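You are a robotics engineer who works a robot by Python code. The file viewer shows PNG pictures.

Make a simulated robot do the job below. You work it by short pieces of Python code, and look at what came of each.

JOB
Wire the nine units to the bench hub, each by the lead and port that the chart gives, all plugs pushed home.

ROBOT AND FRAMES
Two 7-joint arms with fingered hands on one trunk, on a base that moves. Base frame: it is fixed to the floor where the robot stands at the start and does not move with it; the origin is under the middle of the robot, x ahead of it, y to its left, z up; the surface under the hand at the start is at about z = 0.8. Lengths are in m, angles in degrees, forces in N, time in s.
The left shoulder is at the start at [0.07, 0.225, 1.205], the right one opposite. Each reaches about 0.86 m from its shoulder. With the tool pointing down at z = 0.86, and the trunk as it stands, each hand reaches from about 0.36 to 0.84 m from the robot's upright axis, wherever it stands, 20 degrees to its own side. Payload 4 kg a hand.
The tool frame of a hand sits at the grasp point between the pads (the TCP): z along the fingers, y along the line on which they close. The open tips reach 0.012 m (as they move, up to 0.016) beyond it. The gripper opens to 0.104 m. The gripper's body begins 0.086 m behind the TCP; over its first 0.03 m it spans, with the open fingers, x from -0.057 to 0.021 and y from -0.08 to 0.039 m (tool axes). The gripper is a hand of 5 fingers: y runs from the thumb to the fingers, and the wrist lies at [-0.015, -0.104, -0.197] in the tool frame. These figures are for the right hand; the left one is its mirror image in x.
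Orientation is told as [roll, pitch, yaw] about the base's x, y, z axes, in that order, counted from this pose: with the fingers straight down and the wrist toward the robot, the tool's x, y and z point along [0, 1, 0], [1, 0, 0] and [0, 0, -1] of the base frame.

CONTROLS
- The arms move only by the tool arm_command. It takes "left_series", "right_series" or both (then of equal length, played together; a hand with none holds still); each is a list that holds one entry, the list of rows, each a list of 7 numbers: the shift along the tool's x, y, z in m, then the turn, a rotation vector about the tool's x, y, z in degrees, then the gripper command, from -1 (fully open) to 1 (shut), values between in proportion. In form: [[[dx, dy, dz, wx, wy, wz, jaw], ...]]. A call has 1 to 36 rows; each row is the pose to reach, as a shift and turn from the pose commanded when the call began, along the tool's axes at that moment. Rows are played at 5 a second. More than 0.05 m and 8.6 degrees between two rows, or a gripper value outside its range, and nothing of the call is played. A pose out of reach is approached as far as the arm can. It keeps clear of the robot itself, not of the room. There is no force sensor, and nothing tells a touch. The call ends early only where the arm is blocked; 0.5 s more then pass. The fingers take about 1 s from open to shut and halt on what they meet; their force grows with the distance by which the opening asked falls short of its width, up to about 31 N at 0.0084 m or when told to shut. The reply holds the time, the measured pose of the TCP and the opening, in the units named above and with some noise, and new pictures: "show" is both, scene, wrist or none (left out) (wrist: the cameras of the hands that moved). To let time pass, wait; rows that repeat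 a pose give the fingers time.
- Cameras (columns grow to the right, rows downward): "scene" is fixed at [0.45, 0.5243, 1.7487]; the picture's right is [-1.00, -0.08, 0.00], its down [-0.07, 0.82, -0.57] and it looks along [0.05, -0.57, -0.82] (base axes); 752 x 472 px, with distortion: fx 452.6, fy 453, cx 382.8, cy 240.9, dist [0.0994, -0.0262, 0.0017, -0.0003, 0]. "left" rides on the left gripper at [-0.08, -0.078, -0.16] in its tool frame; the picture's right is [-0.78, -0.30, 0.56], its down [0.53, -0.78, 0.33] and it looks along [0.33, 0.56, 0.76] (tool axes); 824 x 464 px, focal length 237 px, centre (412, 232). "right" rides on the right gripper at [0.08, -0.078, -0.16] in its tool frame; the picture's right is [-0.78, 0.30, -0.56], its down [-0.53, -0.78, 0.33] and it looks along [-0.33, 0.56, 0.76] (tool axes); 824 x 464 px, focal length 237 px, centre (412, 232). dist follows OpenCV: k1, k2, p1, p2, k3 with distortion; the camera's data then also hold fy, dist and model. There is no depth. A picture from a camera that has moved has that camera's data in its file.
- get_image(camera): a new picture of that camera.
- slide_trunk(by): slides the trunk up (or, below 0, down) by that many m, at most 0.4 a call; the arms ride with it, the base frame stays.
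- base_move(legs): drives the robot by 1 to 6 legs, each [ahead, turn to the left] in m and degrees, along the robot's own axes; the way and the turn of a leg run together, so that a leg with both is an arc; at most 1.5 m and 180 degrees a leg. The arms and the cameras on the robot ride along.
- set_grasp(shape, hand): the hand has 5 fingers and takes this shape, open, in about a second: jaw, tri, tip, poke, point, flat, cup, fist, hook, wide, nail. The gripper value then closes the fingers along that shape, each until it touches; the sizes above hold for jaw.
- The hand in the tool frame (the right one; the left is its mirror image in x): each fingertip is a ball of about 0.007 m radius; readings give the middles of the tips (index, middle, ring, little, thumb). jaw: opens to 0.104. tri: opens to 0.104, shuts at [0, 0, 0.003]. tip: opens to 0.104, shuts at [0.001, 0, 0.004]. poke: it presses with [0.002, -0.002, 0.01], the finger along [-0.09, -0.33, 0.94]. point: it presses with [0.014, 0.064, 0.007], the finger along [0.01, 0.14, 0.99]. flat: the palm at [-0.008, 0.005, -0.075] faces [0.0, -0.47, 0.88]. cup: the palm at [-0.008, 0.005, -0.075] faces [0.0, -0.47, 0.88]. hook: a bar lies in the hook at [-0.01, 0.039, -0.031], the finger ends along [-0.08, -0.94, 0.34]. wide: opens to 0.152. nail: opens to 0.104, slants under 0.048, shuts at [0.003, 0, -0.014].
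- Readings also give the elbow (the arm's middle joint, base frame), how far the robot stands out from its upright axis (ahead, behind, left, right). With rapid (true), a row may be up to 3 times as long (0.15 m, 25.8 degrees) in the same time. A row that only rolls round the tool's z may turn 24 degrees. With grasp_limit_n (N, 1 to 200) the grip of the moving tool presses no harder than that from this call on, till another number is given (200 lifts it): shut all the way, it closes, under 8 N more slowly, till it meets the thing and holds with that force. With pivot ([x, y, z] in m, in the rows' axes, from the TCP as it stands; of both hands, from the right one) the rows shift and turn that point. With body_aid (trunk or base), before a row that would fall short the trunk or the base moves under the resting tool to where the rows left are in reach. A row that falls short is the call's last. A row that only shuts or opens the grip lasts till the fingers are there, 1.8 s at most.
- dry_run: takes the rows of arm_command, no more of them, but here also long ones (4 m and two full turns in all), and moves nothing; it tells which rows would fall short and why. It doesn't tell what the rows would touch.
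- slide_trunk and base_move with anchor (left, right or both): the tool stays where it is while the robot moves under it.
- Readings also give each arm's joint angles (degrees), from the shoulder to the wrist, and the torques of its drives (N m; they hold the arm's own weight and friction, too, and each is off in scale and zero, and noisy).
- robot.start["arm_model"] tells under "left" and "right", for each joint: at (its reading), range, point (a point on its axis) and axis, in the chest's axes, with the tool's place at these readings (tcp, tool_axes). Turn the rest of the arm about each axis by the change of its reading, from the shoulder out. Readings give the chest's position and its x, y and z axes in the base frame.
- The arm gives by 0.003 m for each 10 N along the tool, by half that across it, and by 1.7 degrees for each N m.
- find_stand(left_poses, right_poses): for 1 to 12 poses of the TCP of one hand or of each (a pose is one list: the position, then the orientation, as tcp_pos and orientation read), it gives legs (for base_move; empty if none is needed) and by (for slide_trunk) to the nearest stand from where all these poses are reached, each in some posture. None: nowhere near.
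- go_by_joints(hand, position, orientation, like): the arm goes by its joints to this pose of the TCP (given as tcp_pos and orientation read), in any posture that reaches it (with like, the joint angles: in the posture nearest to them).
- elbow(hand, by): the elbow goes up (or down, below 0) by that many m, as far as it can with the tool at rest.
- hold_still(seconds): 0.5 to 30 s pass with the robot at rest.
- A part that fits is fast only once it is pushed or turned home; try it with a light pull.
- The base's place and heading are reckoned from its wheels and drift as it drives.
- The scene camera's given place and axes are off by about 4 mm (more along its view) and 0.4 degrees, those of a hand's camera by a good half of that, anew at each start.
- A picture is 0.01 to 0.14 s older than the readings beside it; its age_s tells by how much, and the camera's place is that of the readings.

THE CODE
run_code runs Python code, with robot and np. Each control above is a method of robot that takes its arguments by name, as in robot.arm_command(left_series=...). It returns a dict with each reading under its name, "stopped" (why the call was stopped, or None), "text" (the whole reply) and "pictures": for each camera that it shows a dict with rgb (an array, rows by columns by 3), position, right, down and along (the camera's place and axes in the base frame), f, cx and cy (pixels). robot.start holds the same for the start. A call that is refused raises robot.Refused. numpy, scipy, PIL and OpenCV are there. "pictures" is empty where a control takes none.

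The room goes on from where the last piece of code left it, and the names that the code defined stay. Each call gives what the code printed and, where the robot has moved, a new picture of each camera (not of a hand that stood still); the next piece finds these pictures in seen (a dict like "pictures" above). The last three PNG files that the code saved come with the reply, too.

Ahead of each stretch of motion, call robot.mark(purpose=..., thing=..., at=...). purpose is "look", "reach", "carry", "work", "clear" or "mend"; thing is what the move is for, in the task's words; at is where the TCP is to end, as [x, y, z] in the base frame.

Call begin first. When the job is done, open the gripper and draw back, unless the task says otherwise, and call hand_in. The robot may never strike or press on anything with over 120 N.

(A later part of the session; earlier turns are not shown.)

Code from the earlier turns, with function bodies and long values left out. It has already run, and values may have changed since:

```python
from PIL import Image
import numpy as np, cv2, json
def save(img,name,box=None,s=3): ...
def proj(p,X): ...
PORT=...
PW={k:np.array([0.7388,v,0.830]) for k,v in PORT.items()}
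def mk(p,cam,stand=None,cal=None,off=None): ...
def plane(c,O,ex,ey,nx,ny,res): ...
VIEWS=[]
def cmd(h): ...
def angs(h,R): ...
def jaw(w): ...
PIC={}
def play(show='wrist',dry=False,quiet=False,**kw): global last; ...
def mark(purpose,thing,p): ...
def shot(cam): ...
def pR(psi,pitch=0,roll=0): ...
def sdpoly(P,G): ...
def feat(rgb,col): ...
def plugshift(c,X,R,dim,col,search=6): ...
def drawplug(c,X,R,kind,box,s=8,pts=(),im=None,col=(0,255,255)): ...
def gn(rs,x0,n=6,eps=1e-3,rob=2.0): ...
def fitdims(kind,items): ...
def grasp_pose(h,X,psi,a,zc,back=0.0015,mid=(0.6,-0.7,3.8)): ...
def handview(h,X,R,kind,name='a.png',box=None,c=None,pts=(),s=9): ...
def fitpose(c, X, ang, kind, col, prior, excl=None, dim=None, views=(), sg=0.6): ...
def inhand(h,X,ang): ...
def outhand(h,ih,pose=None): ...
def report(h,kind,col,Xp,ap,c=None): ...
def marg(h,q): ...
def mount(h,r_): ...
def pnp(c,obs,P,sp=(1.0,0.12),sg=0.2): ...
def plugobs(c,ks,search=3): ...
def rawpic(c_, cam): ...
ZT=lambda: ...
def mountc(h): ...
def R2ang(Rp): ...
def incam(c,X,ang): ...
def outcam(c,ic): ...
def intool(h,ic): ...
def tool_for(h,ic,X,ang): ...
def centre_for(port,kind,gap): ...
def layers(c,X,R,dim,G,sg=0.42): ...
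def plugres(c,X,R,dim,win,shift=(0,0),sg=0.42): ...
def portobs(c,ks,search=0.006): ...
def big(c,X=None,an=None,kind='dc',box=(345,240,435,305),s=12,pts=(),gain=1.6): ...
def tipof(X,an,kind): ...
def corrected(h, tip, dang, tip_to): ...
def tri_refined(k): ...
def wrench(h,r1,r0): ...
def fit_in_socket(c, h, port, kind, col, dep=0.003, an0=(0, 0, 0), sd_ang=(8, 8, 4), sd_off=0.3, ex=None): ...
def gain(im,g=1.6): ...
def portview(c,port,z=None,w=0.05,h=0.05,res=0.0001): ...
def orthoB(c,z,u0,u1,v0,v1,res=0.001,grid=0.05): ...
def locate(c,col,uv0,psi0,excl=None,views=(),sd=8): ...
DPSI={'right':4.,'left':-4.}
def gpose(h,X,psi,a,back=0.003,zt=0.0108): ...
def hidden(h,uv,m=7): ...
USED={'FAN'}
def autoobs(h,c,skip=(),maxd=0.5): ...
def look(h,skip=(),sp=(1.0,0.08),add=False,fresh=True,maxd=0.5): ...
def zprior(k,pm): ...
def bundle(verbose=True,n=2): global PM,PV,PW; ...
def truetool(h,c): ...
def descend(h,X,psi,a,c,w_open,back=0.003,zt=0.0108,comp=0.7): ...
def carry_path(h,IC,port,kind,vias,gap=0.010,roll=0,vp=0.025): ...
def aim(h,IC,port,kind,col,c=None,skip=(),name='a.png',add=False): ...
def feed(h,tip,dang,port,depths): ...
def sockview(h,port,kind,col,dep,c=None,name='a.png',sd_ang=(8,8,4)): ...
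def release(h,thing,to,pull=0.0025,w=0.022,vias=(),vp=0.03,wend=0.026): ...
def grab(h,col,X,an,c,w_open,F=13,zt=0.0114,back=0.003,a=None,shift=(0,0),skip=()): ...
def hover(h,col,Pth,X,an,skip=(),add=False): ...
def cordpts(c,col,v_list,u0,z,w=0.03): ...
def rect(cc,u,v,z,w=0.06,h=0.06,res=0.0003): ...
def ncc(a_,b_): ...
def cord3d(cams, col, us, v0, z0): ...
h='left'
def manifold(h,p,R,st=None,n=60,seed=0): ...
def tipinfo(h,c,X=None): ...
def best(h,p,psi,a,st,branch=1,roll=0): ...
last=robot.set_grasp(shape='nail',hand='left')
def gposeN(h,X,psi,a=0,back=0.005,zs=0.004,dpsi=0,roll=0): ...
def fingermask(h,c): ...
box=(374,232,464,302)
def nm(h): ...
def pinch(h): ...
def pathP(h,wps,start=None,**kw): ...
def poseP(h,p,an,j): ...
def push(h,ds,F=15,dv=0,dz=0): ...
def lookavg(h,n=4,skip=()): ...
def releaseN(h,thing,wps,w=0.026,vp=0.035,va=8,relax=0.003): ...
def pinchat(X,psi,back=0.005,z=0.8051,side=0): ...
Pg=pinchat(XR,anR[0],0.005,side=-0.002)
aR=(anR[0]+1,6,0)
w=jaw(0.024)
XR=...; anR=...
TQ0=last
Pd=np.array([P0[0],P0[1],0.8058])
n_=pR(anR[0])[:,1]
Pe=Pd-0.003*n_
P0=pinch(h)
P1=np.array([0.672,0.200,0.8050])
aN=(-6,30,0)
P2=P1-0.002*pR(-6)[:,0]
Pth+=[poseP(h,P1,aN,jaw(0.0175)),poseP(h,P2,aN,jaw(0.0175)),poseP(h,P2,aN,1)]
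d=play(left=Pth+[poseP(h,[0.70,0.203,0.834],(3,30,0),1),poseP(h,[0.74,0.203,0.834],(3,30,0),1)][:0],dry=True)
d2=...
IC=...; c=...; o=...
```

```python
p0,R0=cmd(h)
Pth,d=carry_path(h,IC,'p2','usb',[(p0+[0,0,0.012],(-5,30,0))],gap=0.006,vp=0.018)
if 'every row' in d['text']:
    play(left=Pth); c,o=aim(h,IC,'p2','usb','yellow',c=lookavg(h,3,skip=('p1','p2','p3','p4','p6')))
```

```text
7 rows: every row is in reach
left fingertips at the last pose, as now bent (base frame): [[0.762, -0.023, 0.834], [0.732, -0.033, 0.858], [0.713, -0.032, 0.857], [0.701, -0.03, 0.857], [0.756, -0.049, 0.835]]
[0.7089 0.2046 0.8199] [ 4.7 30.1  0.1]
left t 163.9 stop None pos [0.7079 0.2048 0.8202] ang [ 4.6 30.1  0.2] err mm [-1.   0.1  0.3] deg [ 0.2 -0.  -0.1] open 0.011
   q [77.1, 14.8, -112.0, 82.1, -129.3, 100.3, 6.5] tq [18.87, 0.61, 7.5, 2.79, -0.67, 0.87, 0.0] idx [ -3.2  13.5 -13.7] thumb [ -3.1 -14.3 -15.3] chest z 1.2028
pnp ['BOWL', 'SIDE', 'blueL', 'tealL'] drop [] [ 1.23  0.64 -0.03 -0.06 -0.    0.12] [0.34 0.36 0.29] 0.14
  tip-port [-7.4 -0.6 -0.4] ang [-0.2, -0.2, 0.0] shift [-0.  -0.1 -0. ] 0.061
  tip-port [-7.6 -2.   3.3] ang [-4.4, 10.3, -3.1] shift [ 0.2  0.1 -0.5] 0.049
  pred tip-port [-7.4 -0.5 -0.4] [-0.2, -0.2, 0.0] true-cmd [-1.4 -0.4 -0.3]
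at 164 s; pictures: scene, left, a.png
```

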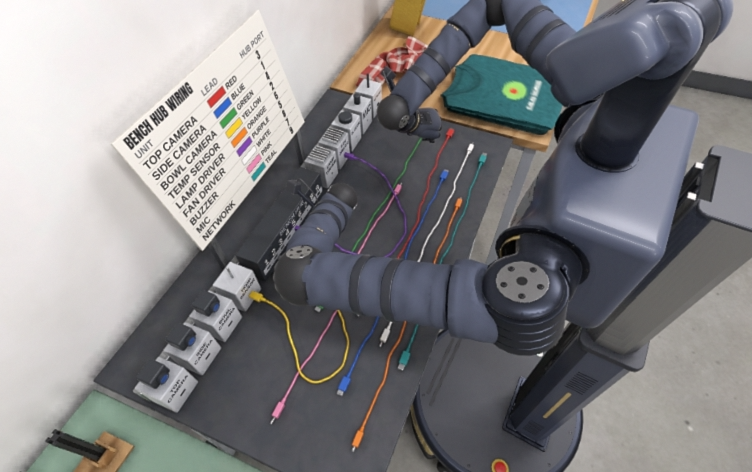

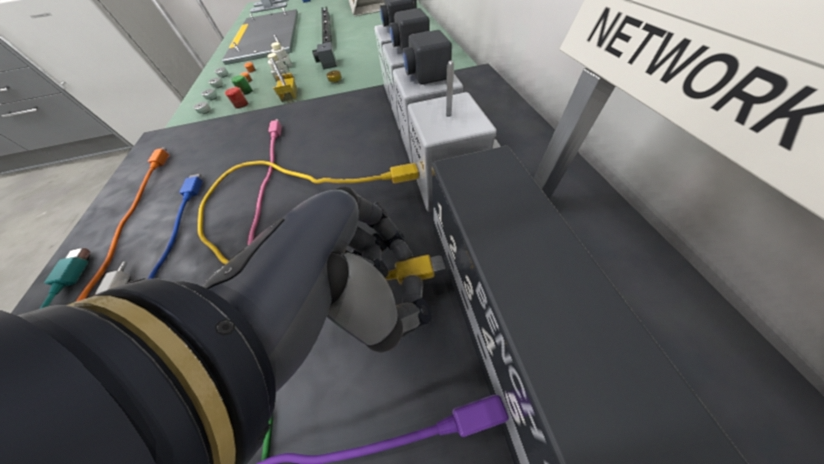

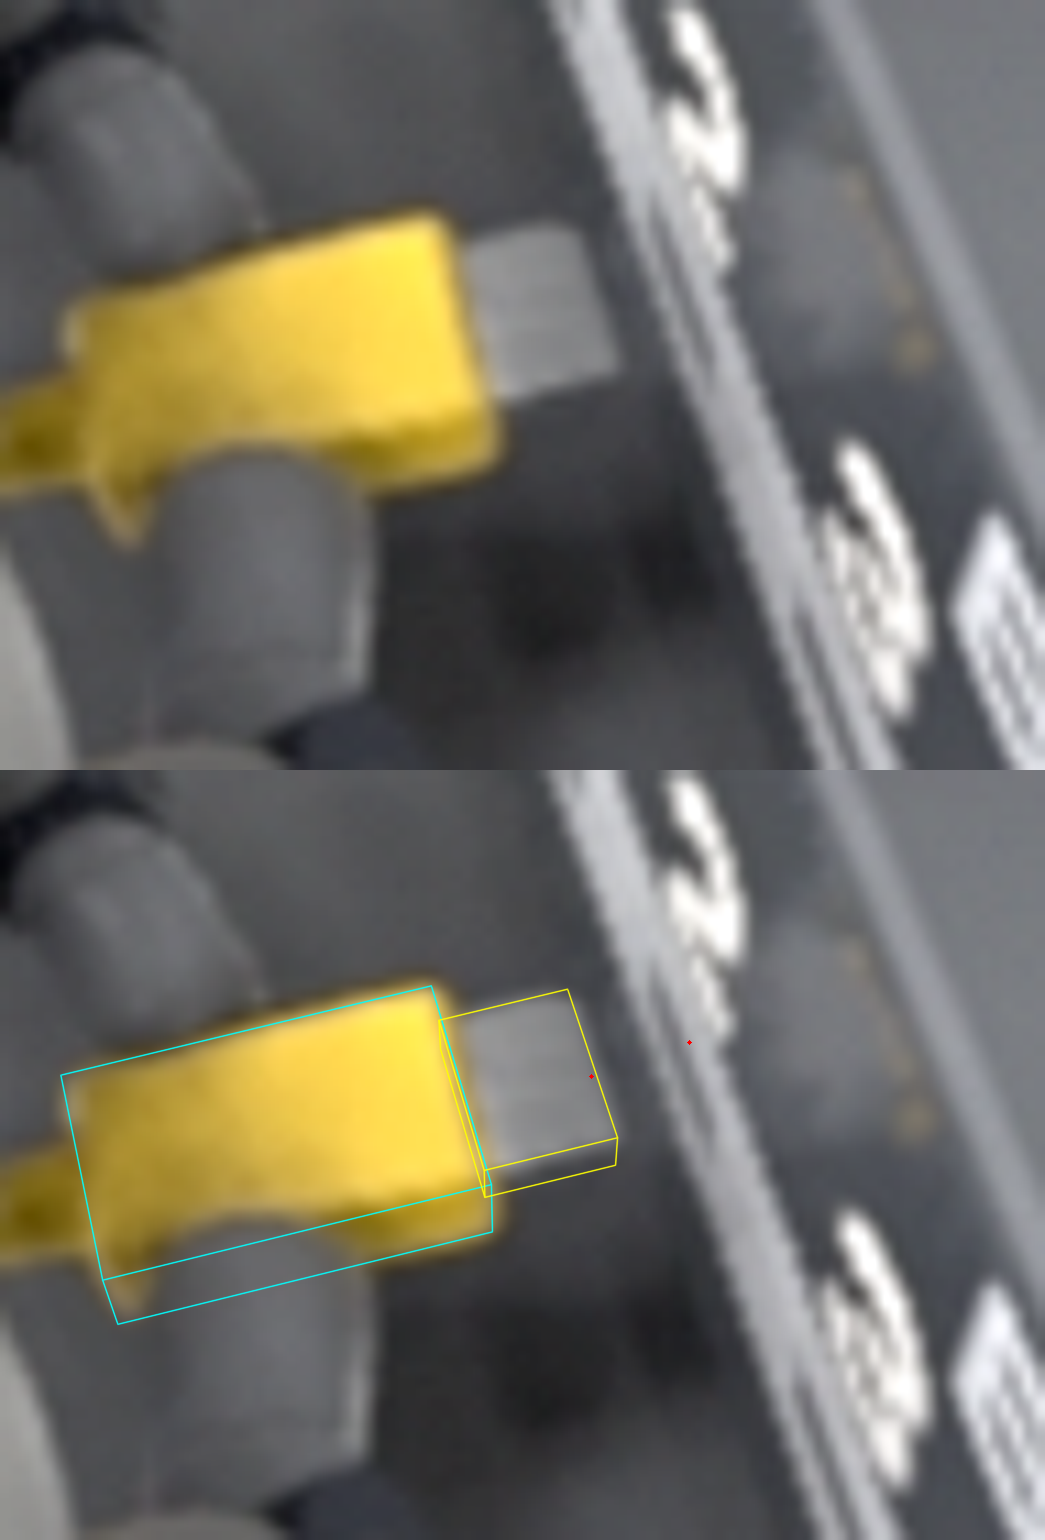

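```python
print(PORT)
def hubface(c,v=0.18,w=0.18,hh=0.02,res=0.00012):
    im=plane(c,[PW['p2'][0],v,PW['p2'][2]],[0,-1,0],[0,0,-1],int(w/res),int(hh/res),res)
    for k in PW:
        if abs(PW[k][1]-v)<w/2:
            x=(v+w/2-PW[k][1])/res; y=hh/2/res; cv2.rectangle(im,(int(x-0.0065/res),int(y-0.0027/res)),(int(x+0.0065/res),int(y+0.0027/res)),(255,0,0),1)
    return im
cprev=mk(VIEWS[-1]['p'],'left'); c0=mk(PIC['left'],'left')
Image.fromarray(np.vstack([hubface(cprev),hubface(c0),hubface(c)])).save('a.png')
```

```text
{'TOP': 0.5477, 'SIDE': 0.4694, 'BOWL': 0.391, 'TEMP': 0.313, 'p1': 0.2368, 'p2': 0.2056, 'p3': 0.1744, 'p4': 0.1433, 'p5': 0.1121, 'p6': 0.081, 'p7': 0.0498, 'p8': 0.0187, 'p9': -0.0125, 'LAMP': -0.0912, 'FAN': -0.1694, 'BUZZ': -0.2476, 'MIC': -0.326, 'NET': -0.404}
at 164 s; pictures: a.png
```

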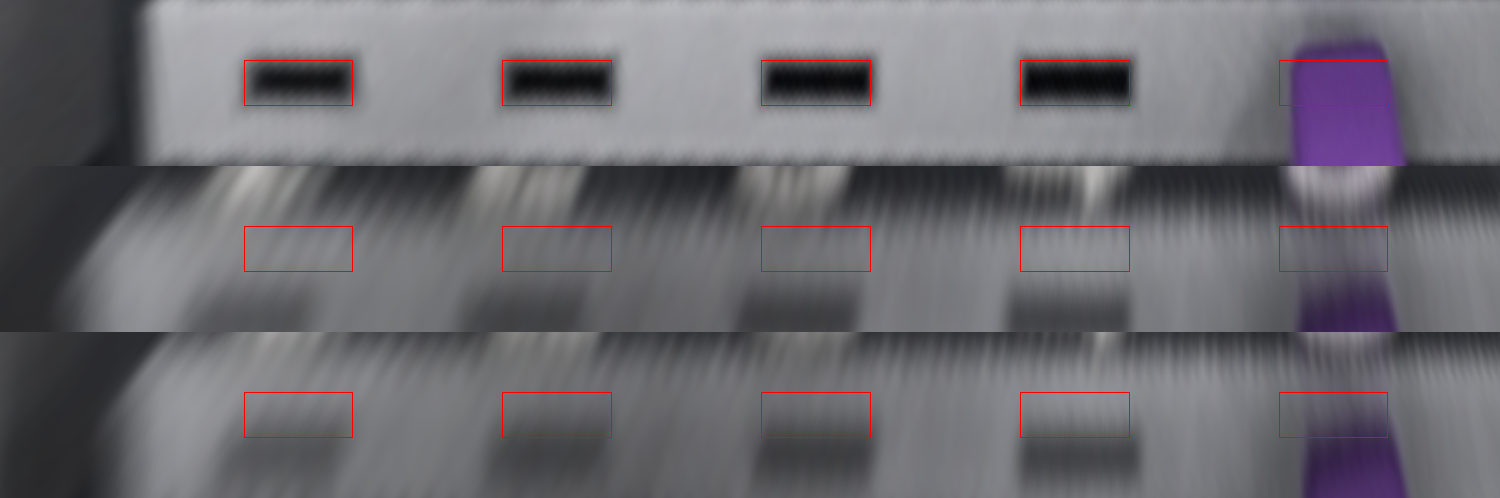

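```python
SW={k:0.0125 for k in('TOP','SIDE','BOWL','TEMP','p1','p2','p3','p4')}; SW.update(p5=0.006,p6=0.006,LAMP=0.006,FAN=0.006,p7=0.004,p8=0.004,BUZZ=0.004,MIC=0.004,p9=0.012,NET=0.012)
def slotreg(c,ks,ru=0.0025,rv_=0.003,verbose=True):
    g=c['rgb'].astype(np.float32).mean(-1); dus=np.arange(-ru,ru+1e-6,0.0001); dvs=np.arange(-rv_,rv_+1e-6,0.0001); S=np.zeros((len(dus),len(dvs))); each={}
    for k in ks:
        w=SW[k]; t=np.arange(-w/2-0.004,w/2+0.004+1e-6,0.0004); m=1/(1+np.exp((np.abs(t)-w/2)/0.0004)); m=m-m.mean(); m/=np.abs(m).sum()/2
        U,V,T=np.meshgrid(dus,dvs,t,indexing='ij'); uv=proj(c,np.c_[PW[k][0]+U.ravel(),PW[k][1]+V.ravel()+T.ravel(),np.full(U.size,PW[k][2])])-0.5
        uv=uv.reshape(len(dus)*len(dvs),len(t),2).astype(np.float32); I=cv2.remap(g,uv[...,0],uv[...,1],cv2.INTER_CUBIC)
        s=(-I@m).reshape(S.shape); S+=s; j=np.unravel_index(s.argmax(),s.shape); each[k]=(round(dus[j[0]]*1e3,1),round(dvs[j[1]]*1e3,1),int(s.max()))
    j=np.unravel_index(S.argmax(),S.shape); d=np.array([dus[j[0]],dvs[j[1]],0]); c2=dict(c); c2['position']=c['position']-d
    if verbose: print('slots',each,'->',np.round(d*1e3,1))
    return c2
c2=slotreg(c,['p1','p2','p3','p4'])
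Xp,ap=outcam(c2,incam(c,*o[0])); print(np.round((tipof(Xp,ap,'usb')-PW['p2'])*1e3,1),ap,np.round((truetool(h,c2)[0]-cmd(h)[0])*1e3,1))
slotreg(c0,['p1','p2','p3','p4']); print(np.round((c['position']-c0['position'])*1e3,1));
```

```text
slots {'p1': (np.float64(-0.9), np.float64(-0.8), 34), 'p2': (np.float64(-0.9), np.float64(-0.9), 31), 'p3': (np.float64(-1.0), np.float64(-1.4), 42), 'p4': (np.float64(-1.1), np.float64(-1.0), 48)} -> [-1.  -1.1  0. ]
[-6.4  0.5 -0.4] [-0.16845454 -0.18559466  0.04777902] [-0.4  0.7 -0.3]
slots {'p1': (np.float64(-1.8), np.float64(0.4), 34), 'p2': (np.float64(-1.8), np.float64(0.4), 30), 'p3': (np.float64(-1.8), np.float64(-0.2), 42), 'p4': (np.float64(-1.8), np.float64(-0.0), 48)} -> [-1.8  0.1  0. ]
[ 1.  -0.8 -0.4]
at 164 s; pictures: none, as the robot has not moved
```

```python
TQ0=last; mark('work','yellow plug into hub port 2',PW['p2']-[0.013,0,0.012])
tip=PW['p2']+np.array([-5.6,0.4,-0.8])*1e-3
play(left=feed(h,tip,(0,0,0),'p2',[-0.002,0.001,0.005]))
def view(h,port,regs,skip=(),n=3,name='a.png',prev=None):
    c=lookavg(h,n,skip=tuple(PW)+tuple(skip))
    if regs: c=slotreg(c,regs)
    print('force',wrench(h,last,TQ0)[0],'true-cmd',np.round((truetool(h,c)[0]-cmd(h)[0])*1e3,1))
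    pv=portview(c,port,z=PW[port][2]+0.004); save(pv if prev is None else np.hstack([prev,pv]),name,s=1.8); return c,pv
c,pv=view(h,'p2',['p1','p3','p4'])
```

```text
left t 165.0 stop None pos [0.719  0.2046 0.8219] ang [ 4.5 30.   0.2] err mm [-0.5  0.4  1.2] deg [ 0.1  0.1 -0.2] open 0.0111
   q [77.3, 14.3, -111.9, 79.9, -129.3, 99.1, 4.9] tq [19.7, 1.63, 7.77, 1.05, -1.11, 0.66, -0.06] idx [ -3.2  13.5 -13.7] thumb [ -2.2 -14.1 -14.5] chest z 1.2028
pnp ['blueL', 'tealL'] drop [] [-0.61 -0.5  -0.47 -0.02 -0.04  0.06] [0.51 0.41 0.47] 0.18
slots {'p1': (np.float64(2.5), np.float64(-3.0), 18), 'p3': (np.float64(-0.2), np.float64(-1.1), 22), 'p4': (np.float64(-0.2), np.float64(-1.0), 29)} -> [-0.2 -1.1  0. ]
force [-4.2 -1.   2.2] true-cmd [-1.5  1.   1. ]
at 165 s; pictures: scene, left, a.png
```

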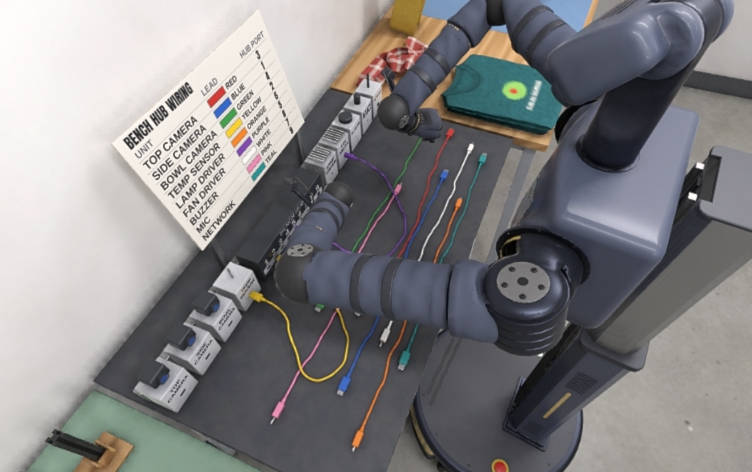

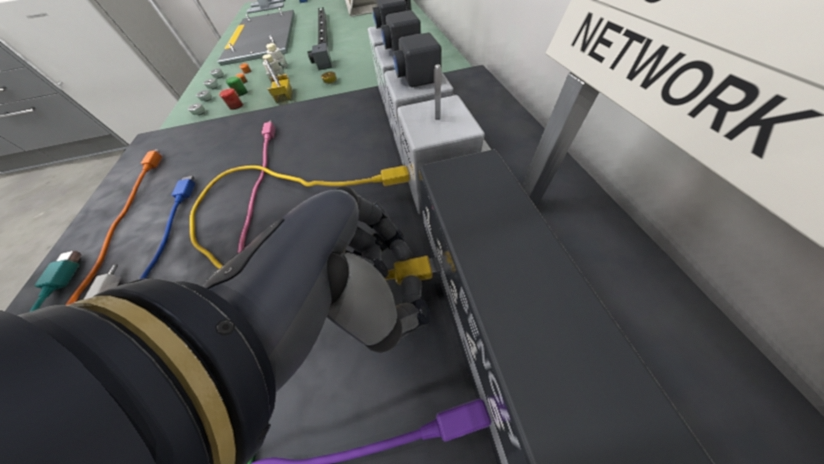

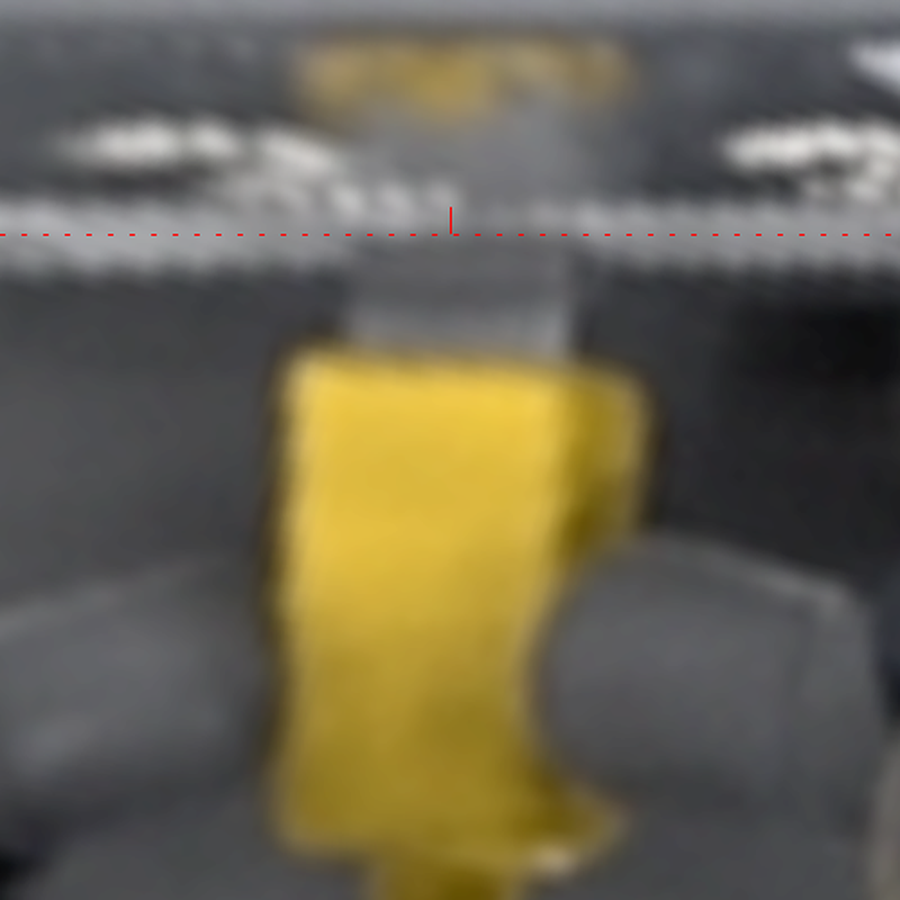

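```python
push(h,[0.004,0.009,0.013],F=26,dv=-0.0007,dz=-0.0005)
c,pv=view(h,'p2',[],prev=pv)
```

```text
left t 165.9 stop None pos [0.726  0.2032 0.8192] ang [ 4.7 29.8  0.3] err mm [-6.5 -0.3 -1. ] deg [0.2 0.3 0. ] open 0.0109
   q [77.2, 13.3, -111.9, 77.1, -129.1, 98.2, 3.3] tq [23.4, 2.73, 9.24, -1.09, -2.59, -0.32, 0.2] idx [ -3.2  13.5 -13.7] thumb [  1.1 -12.9 -15.9] chest z 1.2039
pnp ['blueL', 'tealL'] drop [] [ 0.11  0.33 -0.06 -0.05 -0.    0.02] [0.5  0.41 0.46] 0.14
force [-13.9   0.3   3.1] true-cmd [-7.1 -0.1  0.4]
at 166 s; pictures: scene, left, a.png
```

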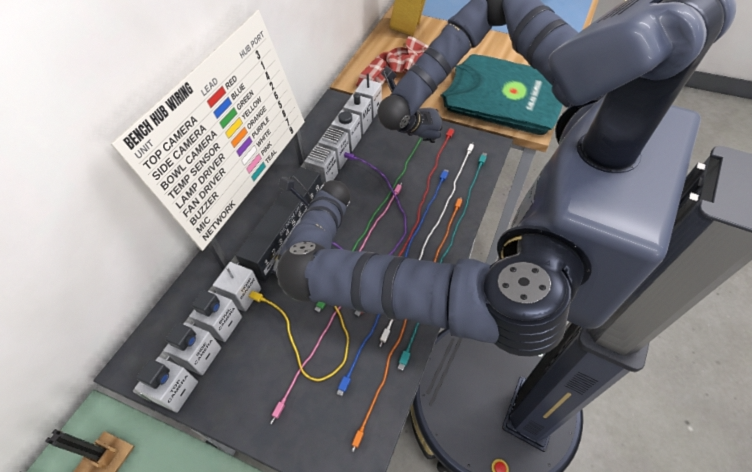

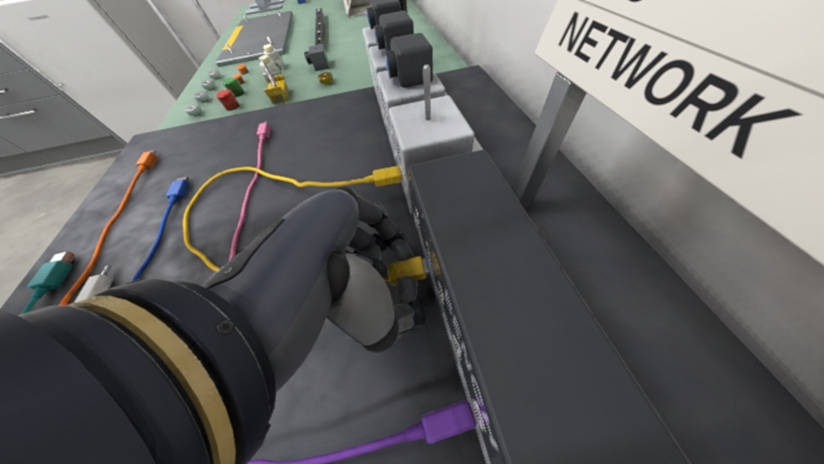

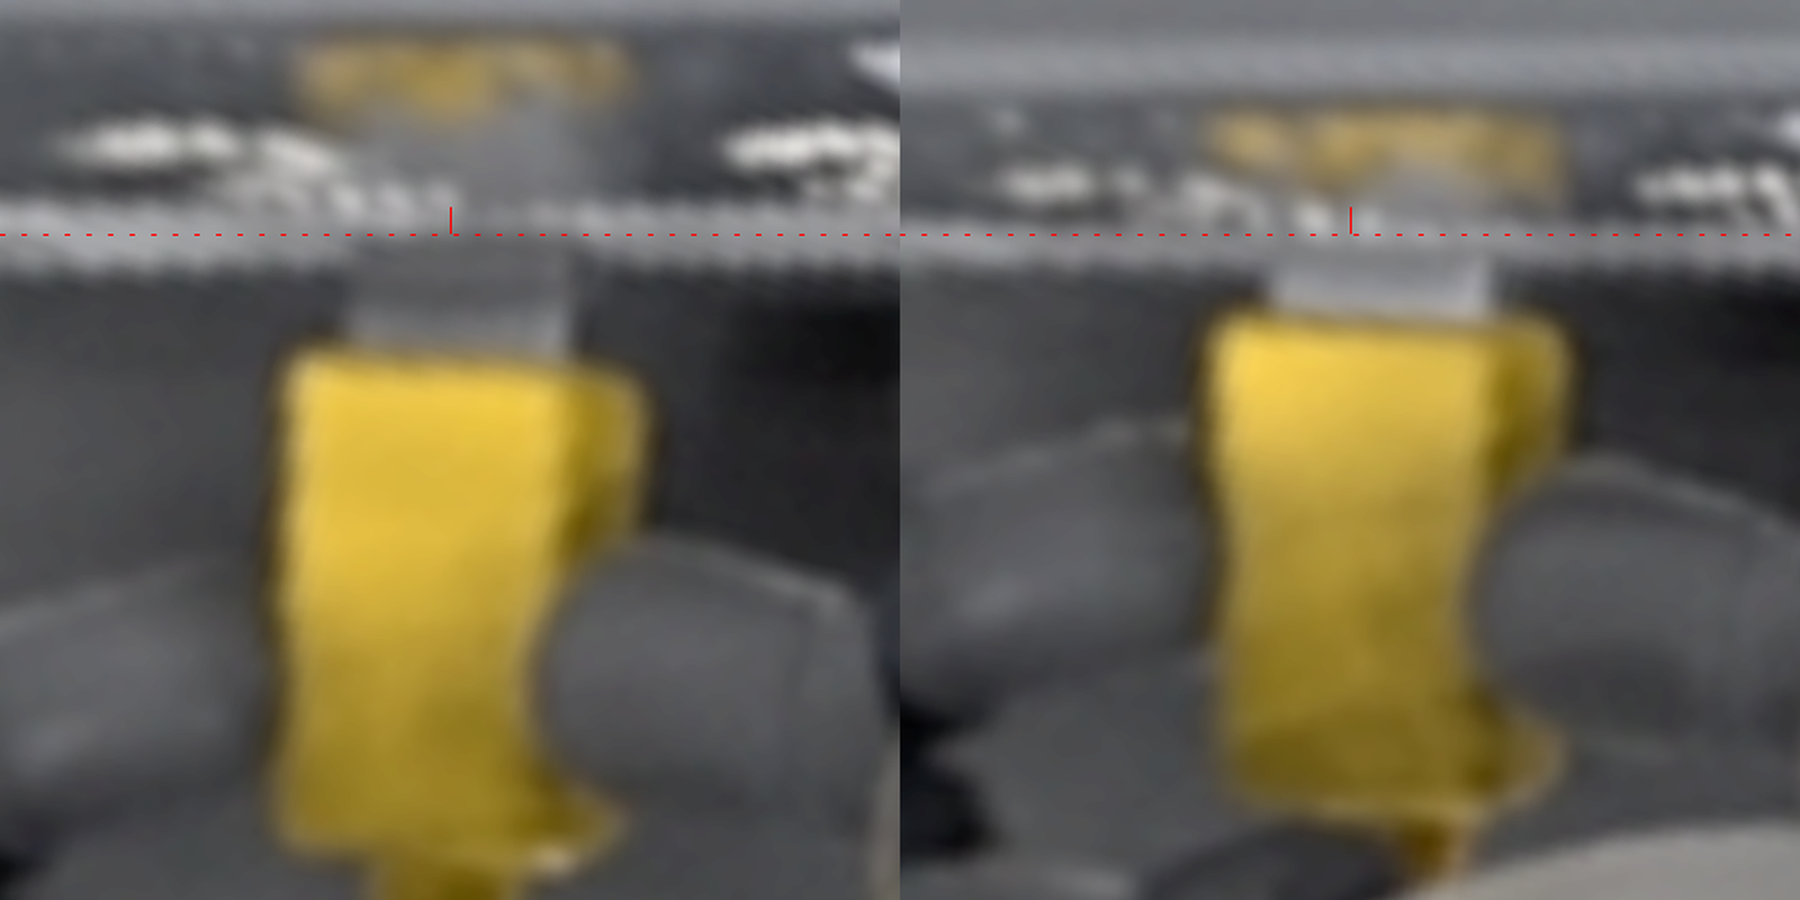

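```python
push(h,[0.0,0.001,0.003],F=26,dv=0.0,dz=0.003)
c,pv=view(h,'p2',[],prev=pv)
```

```text
left t 166.8 stop None pos [0.7292 0.2028 0.8219] ang [ 4.5 29.8  0.1] err mm [-6.3 -0.7 -1.3] deg [ 0.   0.3 -0.2] open 0.0105
   q [77.4, 13.4, -111.8, 76.7, -128.9, 97.9, 2.7] tq [24.6, 3.74, 9.99, -2.74, -2.62, 0.45, 0.19] idx [ -3.2  13.5 -13.7] thumb [  0.6 -12.8 -16.4] chest z 1.2039
pnp ['blueL', 'tealL'] drop [] [-0.22  0.78 -1.04 -0.07 -0.06 -0.  ] [0.51 0.42 0.49] 0.13
force [-13.7  -2.4   0.8] true-cmd [-6.6  0.1 -1.6]
at 167 s; pictures: scene, left, a.png
```

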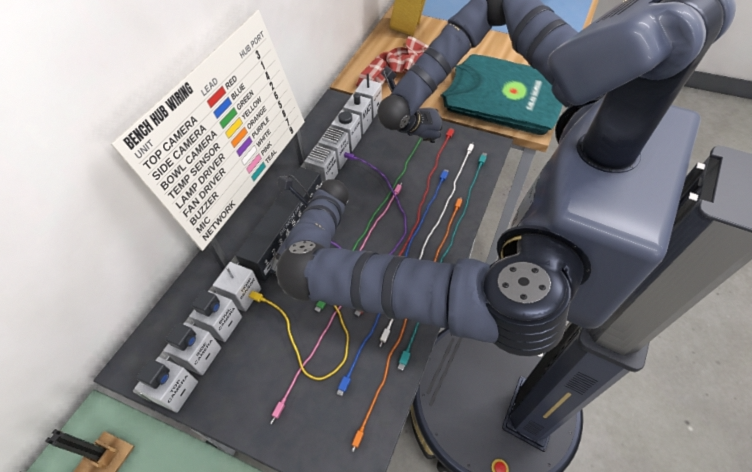

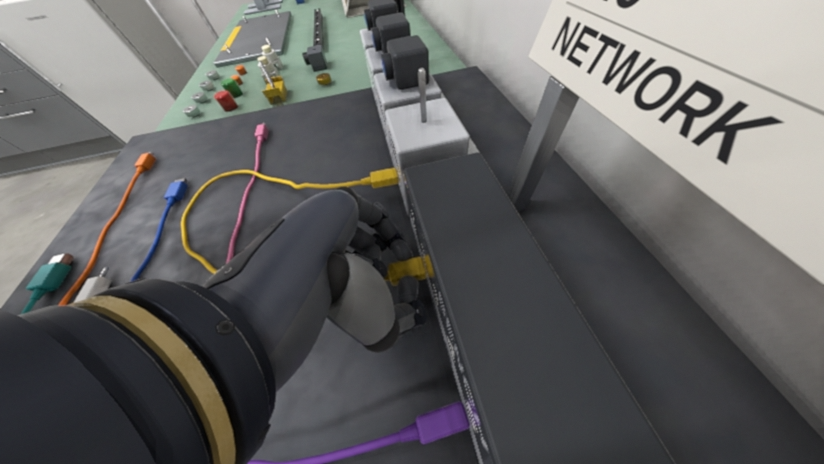

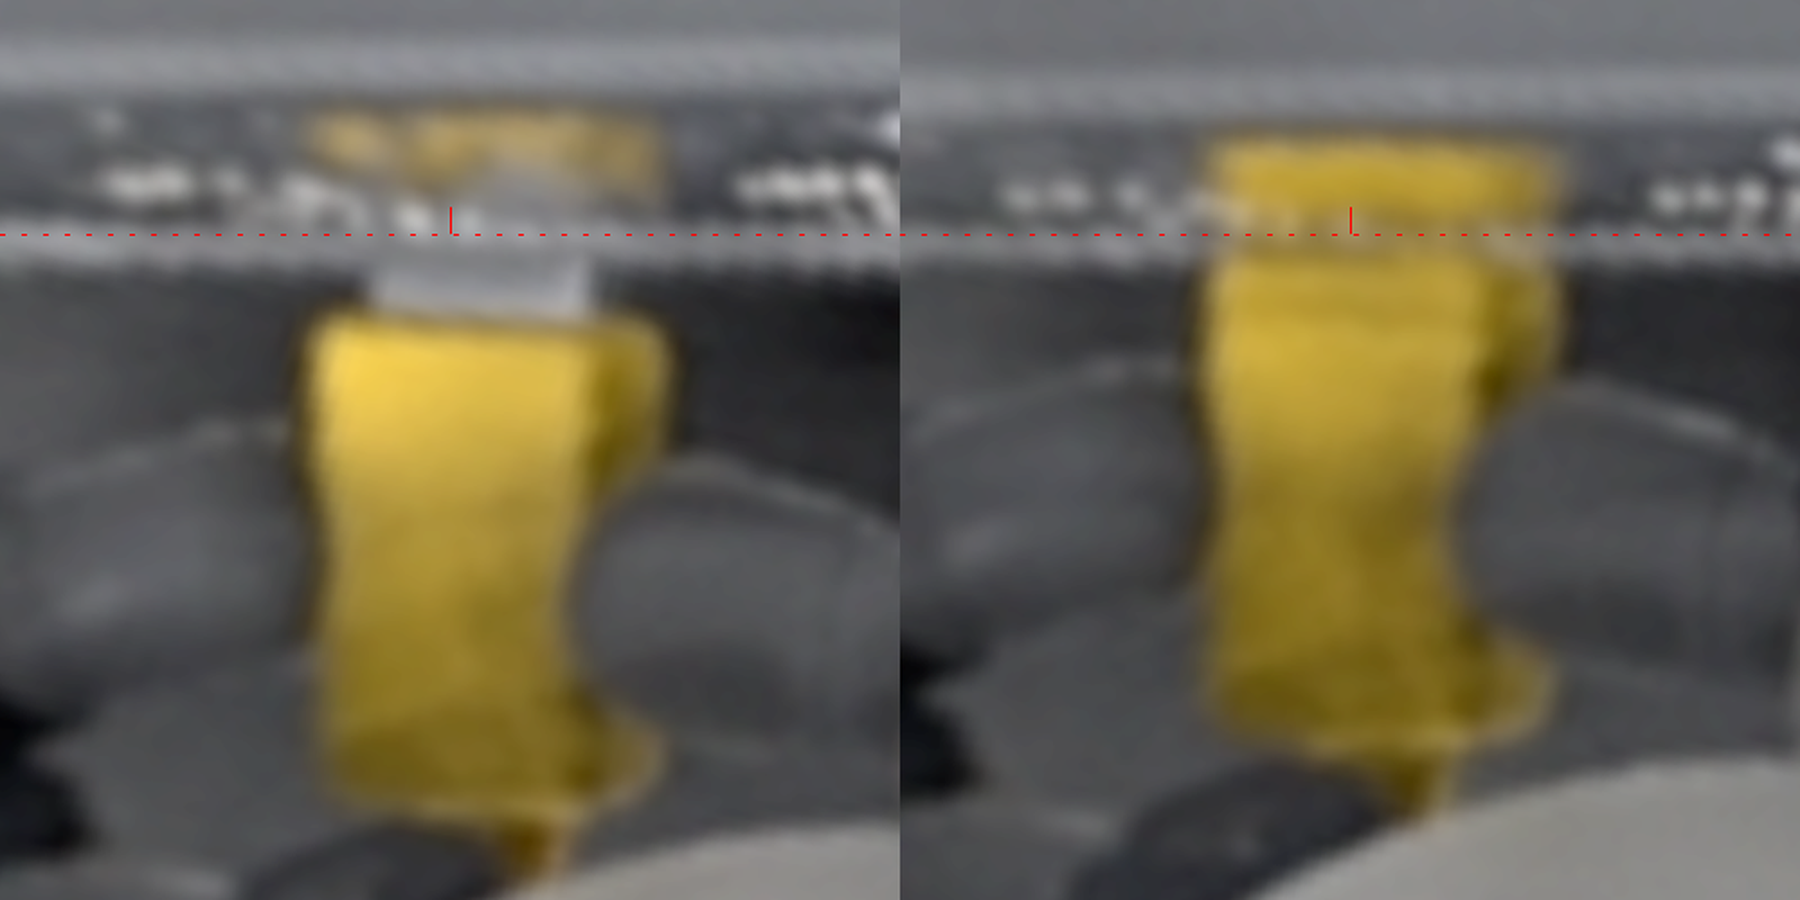

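```python
p0,R0=cmd(h)
play(left=[(p0+[0.003,0,0],R0,1)],grasp_limit_n=31,show='none',quiet=True); print('press',wrench(h,last,TQ0)[0])
play(left=[(p0-[0.004,0,0.001],R0,1),(p0-[0.009,0,0.001],R0,1)],grasp_limit_n=20)
c,pv=view(h,'p2',[],prev=pv); USED.add('p2')
cs=shot('scene'); XpL,apL=locate(cs,'pink',(0.562,0.505),92)
```

```text
press [-18.9  -2.4   2.4]
left t 168.3 stop None pos [0.7284 0.2028 0.8218] ang [ 4.3 30.1  0.1] err mm [ 1.9 -0.8 -0.4] deg [ 0.1 -0.  -0.4] open 0.0096
   q [77.4, 13.6, -111.9, 77.9, -129.3, 98.3, 3.6] tq [19.49, 1.38, 7.35, 0.97, -0.67, 1.41, 0.13] idx [ -3.4  11.6 -13.7] thumb [ -4.1 -14.1 -14.8] chest z 1.2024
pnp ['blueL', 'tealL'] drop [] [ 0.27  0.12 -0.41 -0.03 -0.01  0.01] [0.5  0.4  0.46] 0.11
force [-1.3 -2.9 -0.4] true-cmd [-0.2 -0.3 -0.7]
pink [0.5562 0.5002 0.8052] 90.3 [0.23 0.16 0.77] 0.04
at 168 s; pictures: scene, a.png
```

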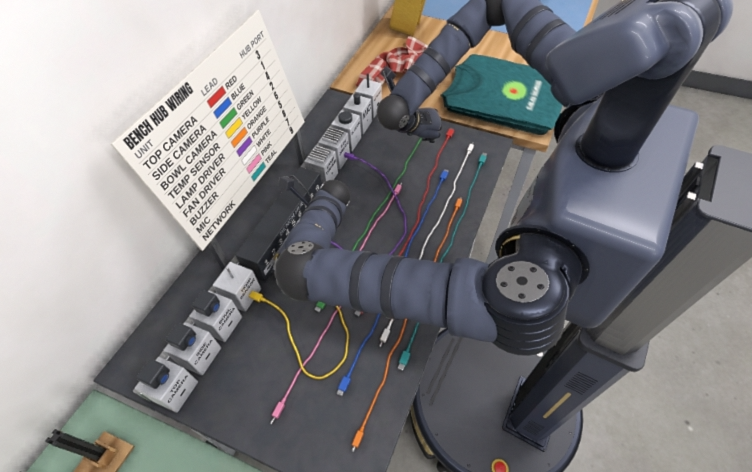

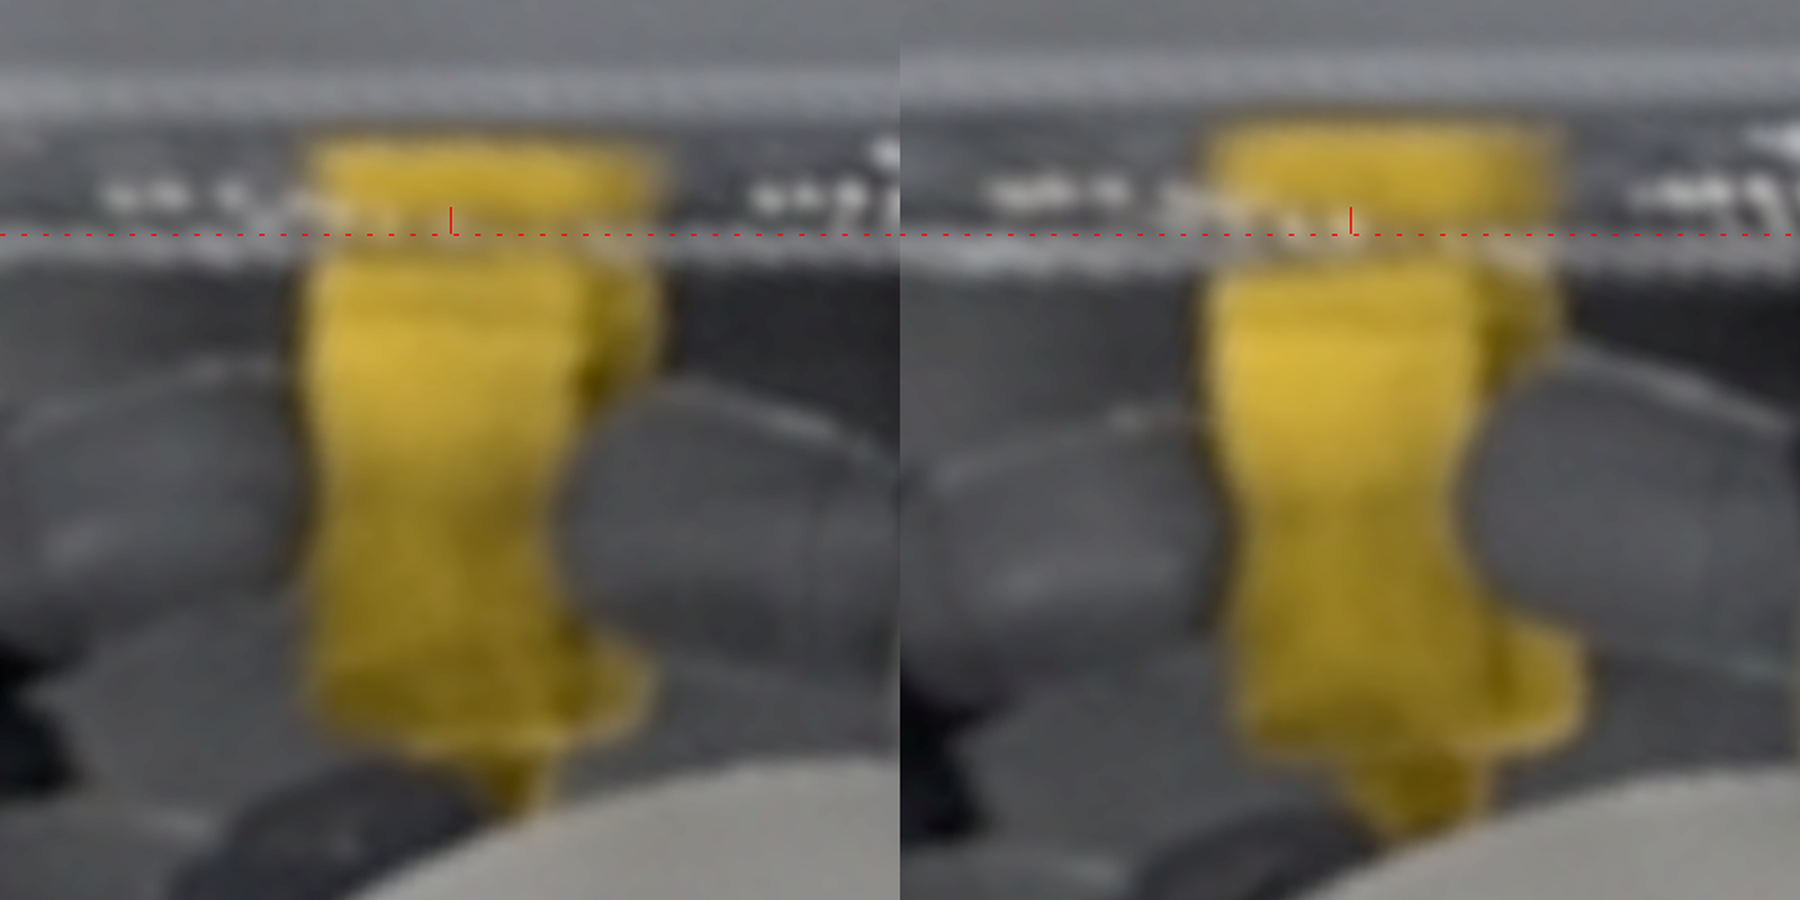

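```python
p1_,R1=cmd(h)
play(left=[(p0+[-0.003,0.001,-0.001],R0,1),(p0+[0.0,0.0012,-0.001],R0,1)],grasp_limit_n=18)
c,pv=view(h,'p2',[],prev=pv)
```

```text
left t 169.2 stop None pos [0.7294 0.2036 0.8227] ang [ 4.5 30.1  0. ] err mm [-6.1 -1.1  0.5] deg [-0.  -0.  -0.2] open 0.01
   q [77.5, 13.4, -111.9, 76.8, -129.1, 97.8, 2.8] tq [22.27, 4.56, 7.42, -1.81, -2.17, 0.64, 0.22] idx [ -3.7  11.9 -13.3] thumb [ -1.2 -14.2 -15.5] chest z 1.2027
pnp ['blueL', 'tealL'] drop [] [ 0.23 -0.4  -0.13 -0.02 -0.    0.05] [0.5  0.41 0.46] 0.15
force [-11.9  -4.3   3.5] true-cmd [-5.8 -0.5  0.5]
at 169 s; pictures: scene, left, a.png
```

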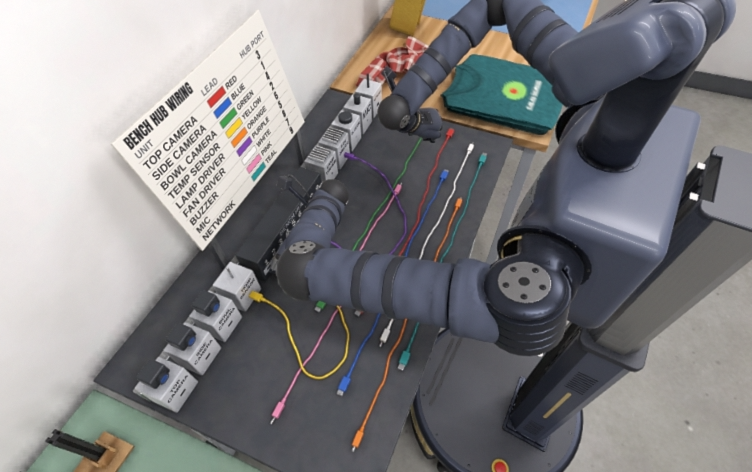

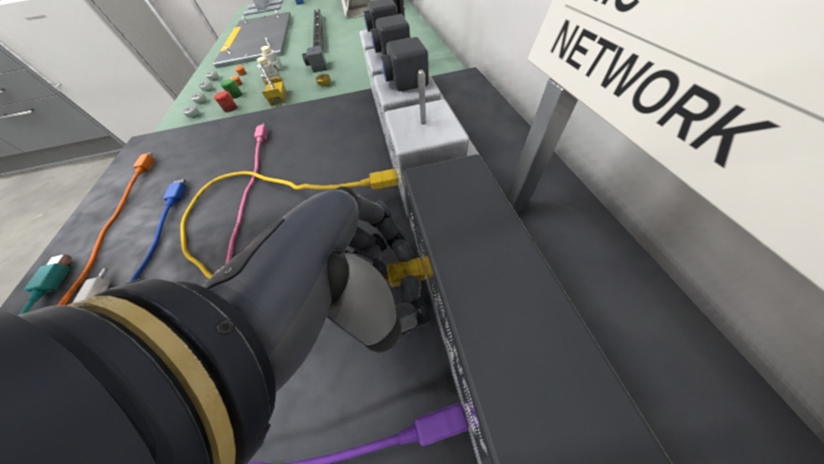

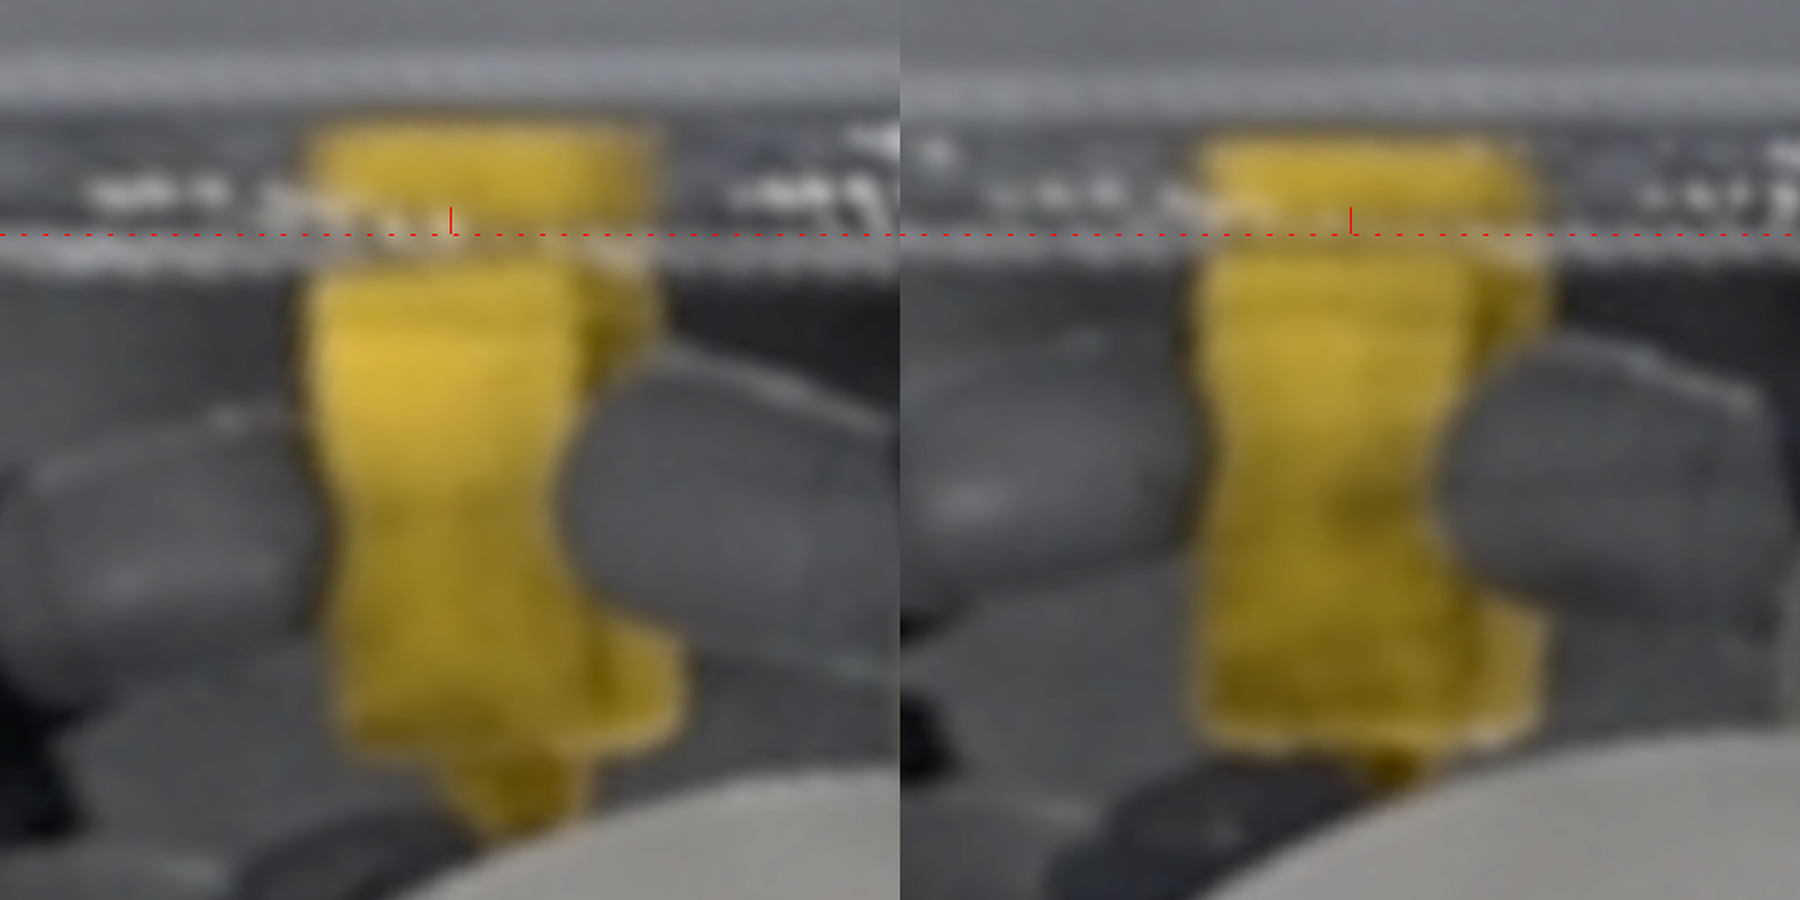

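```python
ROLL={'left':2.0,'right':-2.0}
def gN(h,X,psi,a=30,back=0.005,side=0,z=0.8053): return pinchat(X,psi,back,z,side),(psi-DPSI[h],a,ROLL[h])
PgL,aL=gN('left',XpL,apL[0]); w=jaw(0.022)
Pth=releaseN('left','yellow plug',[(np.array([0.63,0.33,0.875]),(45,30,1),w),(PgL+[0,0,0.028],aL,w)],relax=-0.005)
d=play(left=Pth+[poseP('left',PgL,aL,w)],dry=True)
if 'every row' in d['text']:
    play(left=Pth,grasp_limit_n=12); mark('reach','pink plug',PgL)
    cL=look('left',add=True); XpL,apL=locate(cL,'pink',XpL[:2],apL[0],fingermask('left',cL)); tipinfo('left',cL); print('true-cmd',np.round((truetool('left',cL)[0]-cmd('left')[0])*1e3,1))
    cs=shot('scene'); save(orthoB(cs,0.804,0.30,0.76,-0.46,0.62,res=0.0007),'a.png',s=1)
```

```text
19 rows: every row is in reach
left fingertips at the last pose, as now bent (base frame): [[0.674, 0.3, 0.805], [0.68, 0.264, 0.839], [0.677, 0.246, 0.835], [0.676, 0.233, 0.834], [0.698, 0.29, 0.805]]
left t 173.3 stop None pos [0.5547 0.5013 0.8198] ang [93.9 30.1  1.9] err mm [-0.7  1.1  0.2] deg [ 0.1 -0.1  0.2] open 0.0233
   q [80.9, 47.8, -118.4, 77.6, -83.1, 101.9, 48.6] tq [15.37, 2.02, 6.5, 0.84, -0.2, 1.15, -0.07] idx [ -3.2  19.5 -14.1] thumb [ -1.7 -18.4 -15.1] chest z 1.207
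pnp ['orangeL', 'tealL'] drop [] [-0.46  1.49 -1.36 -0.04 -0.07  0.02] [0.47 0.47 0.61] 0.11
pink [0.5562 0.5003 0.8052] 90.4 [0.08 0.07 0.36] 0.083
tips [0.5363 0.496  0.835 ] [0.5743 0.4967 0.8338] dist 37.9 
true-cmd [-0.4  1.3  0.9]
at 173 s; pictures: scene, left, a.png
```

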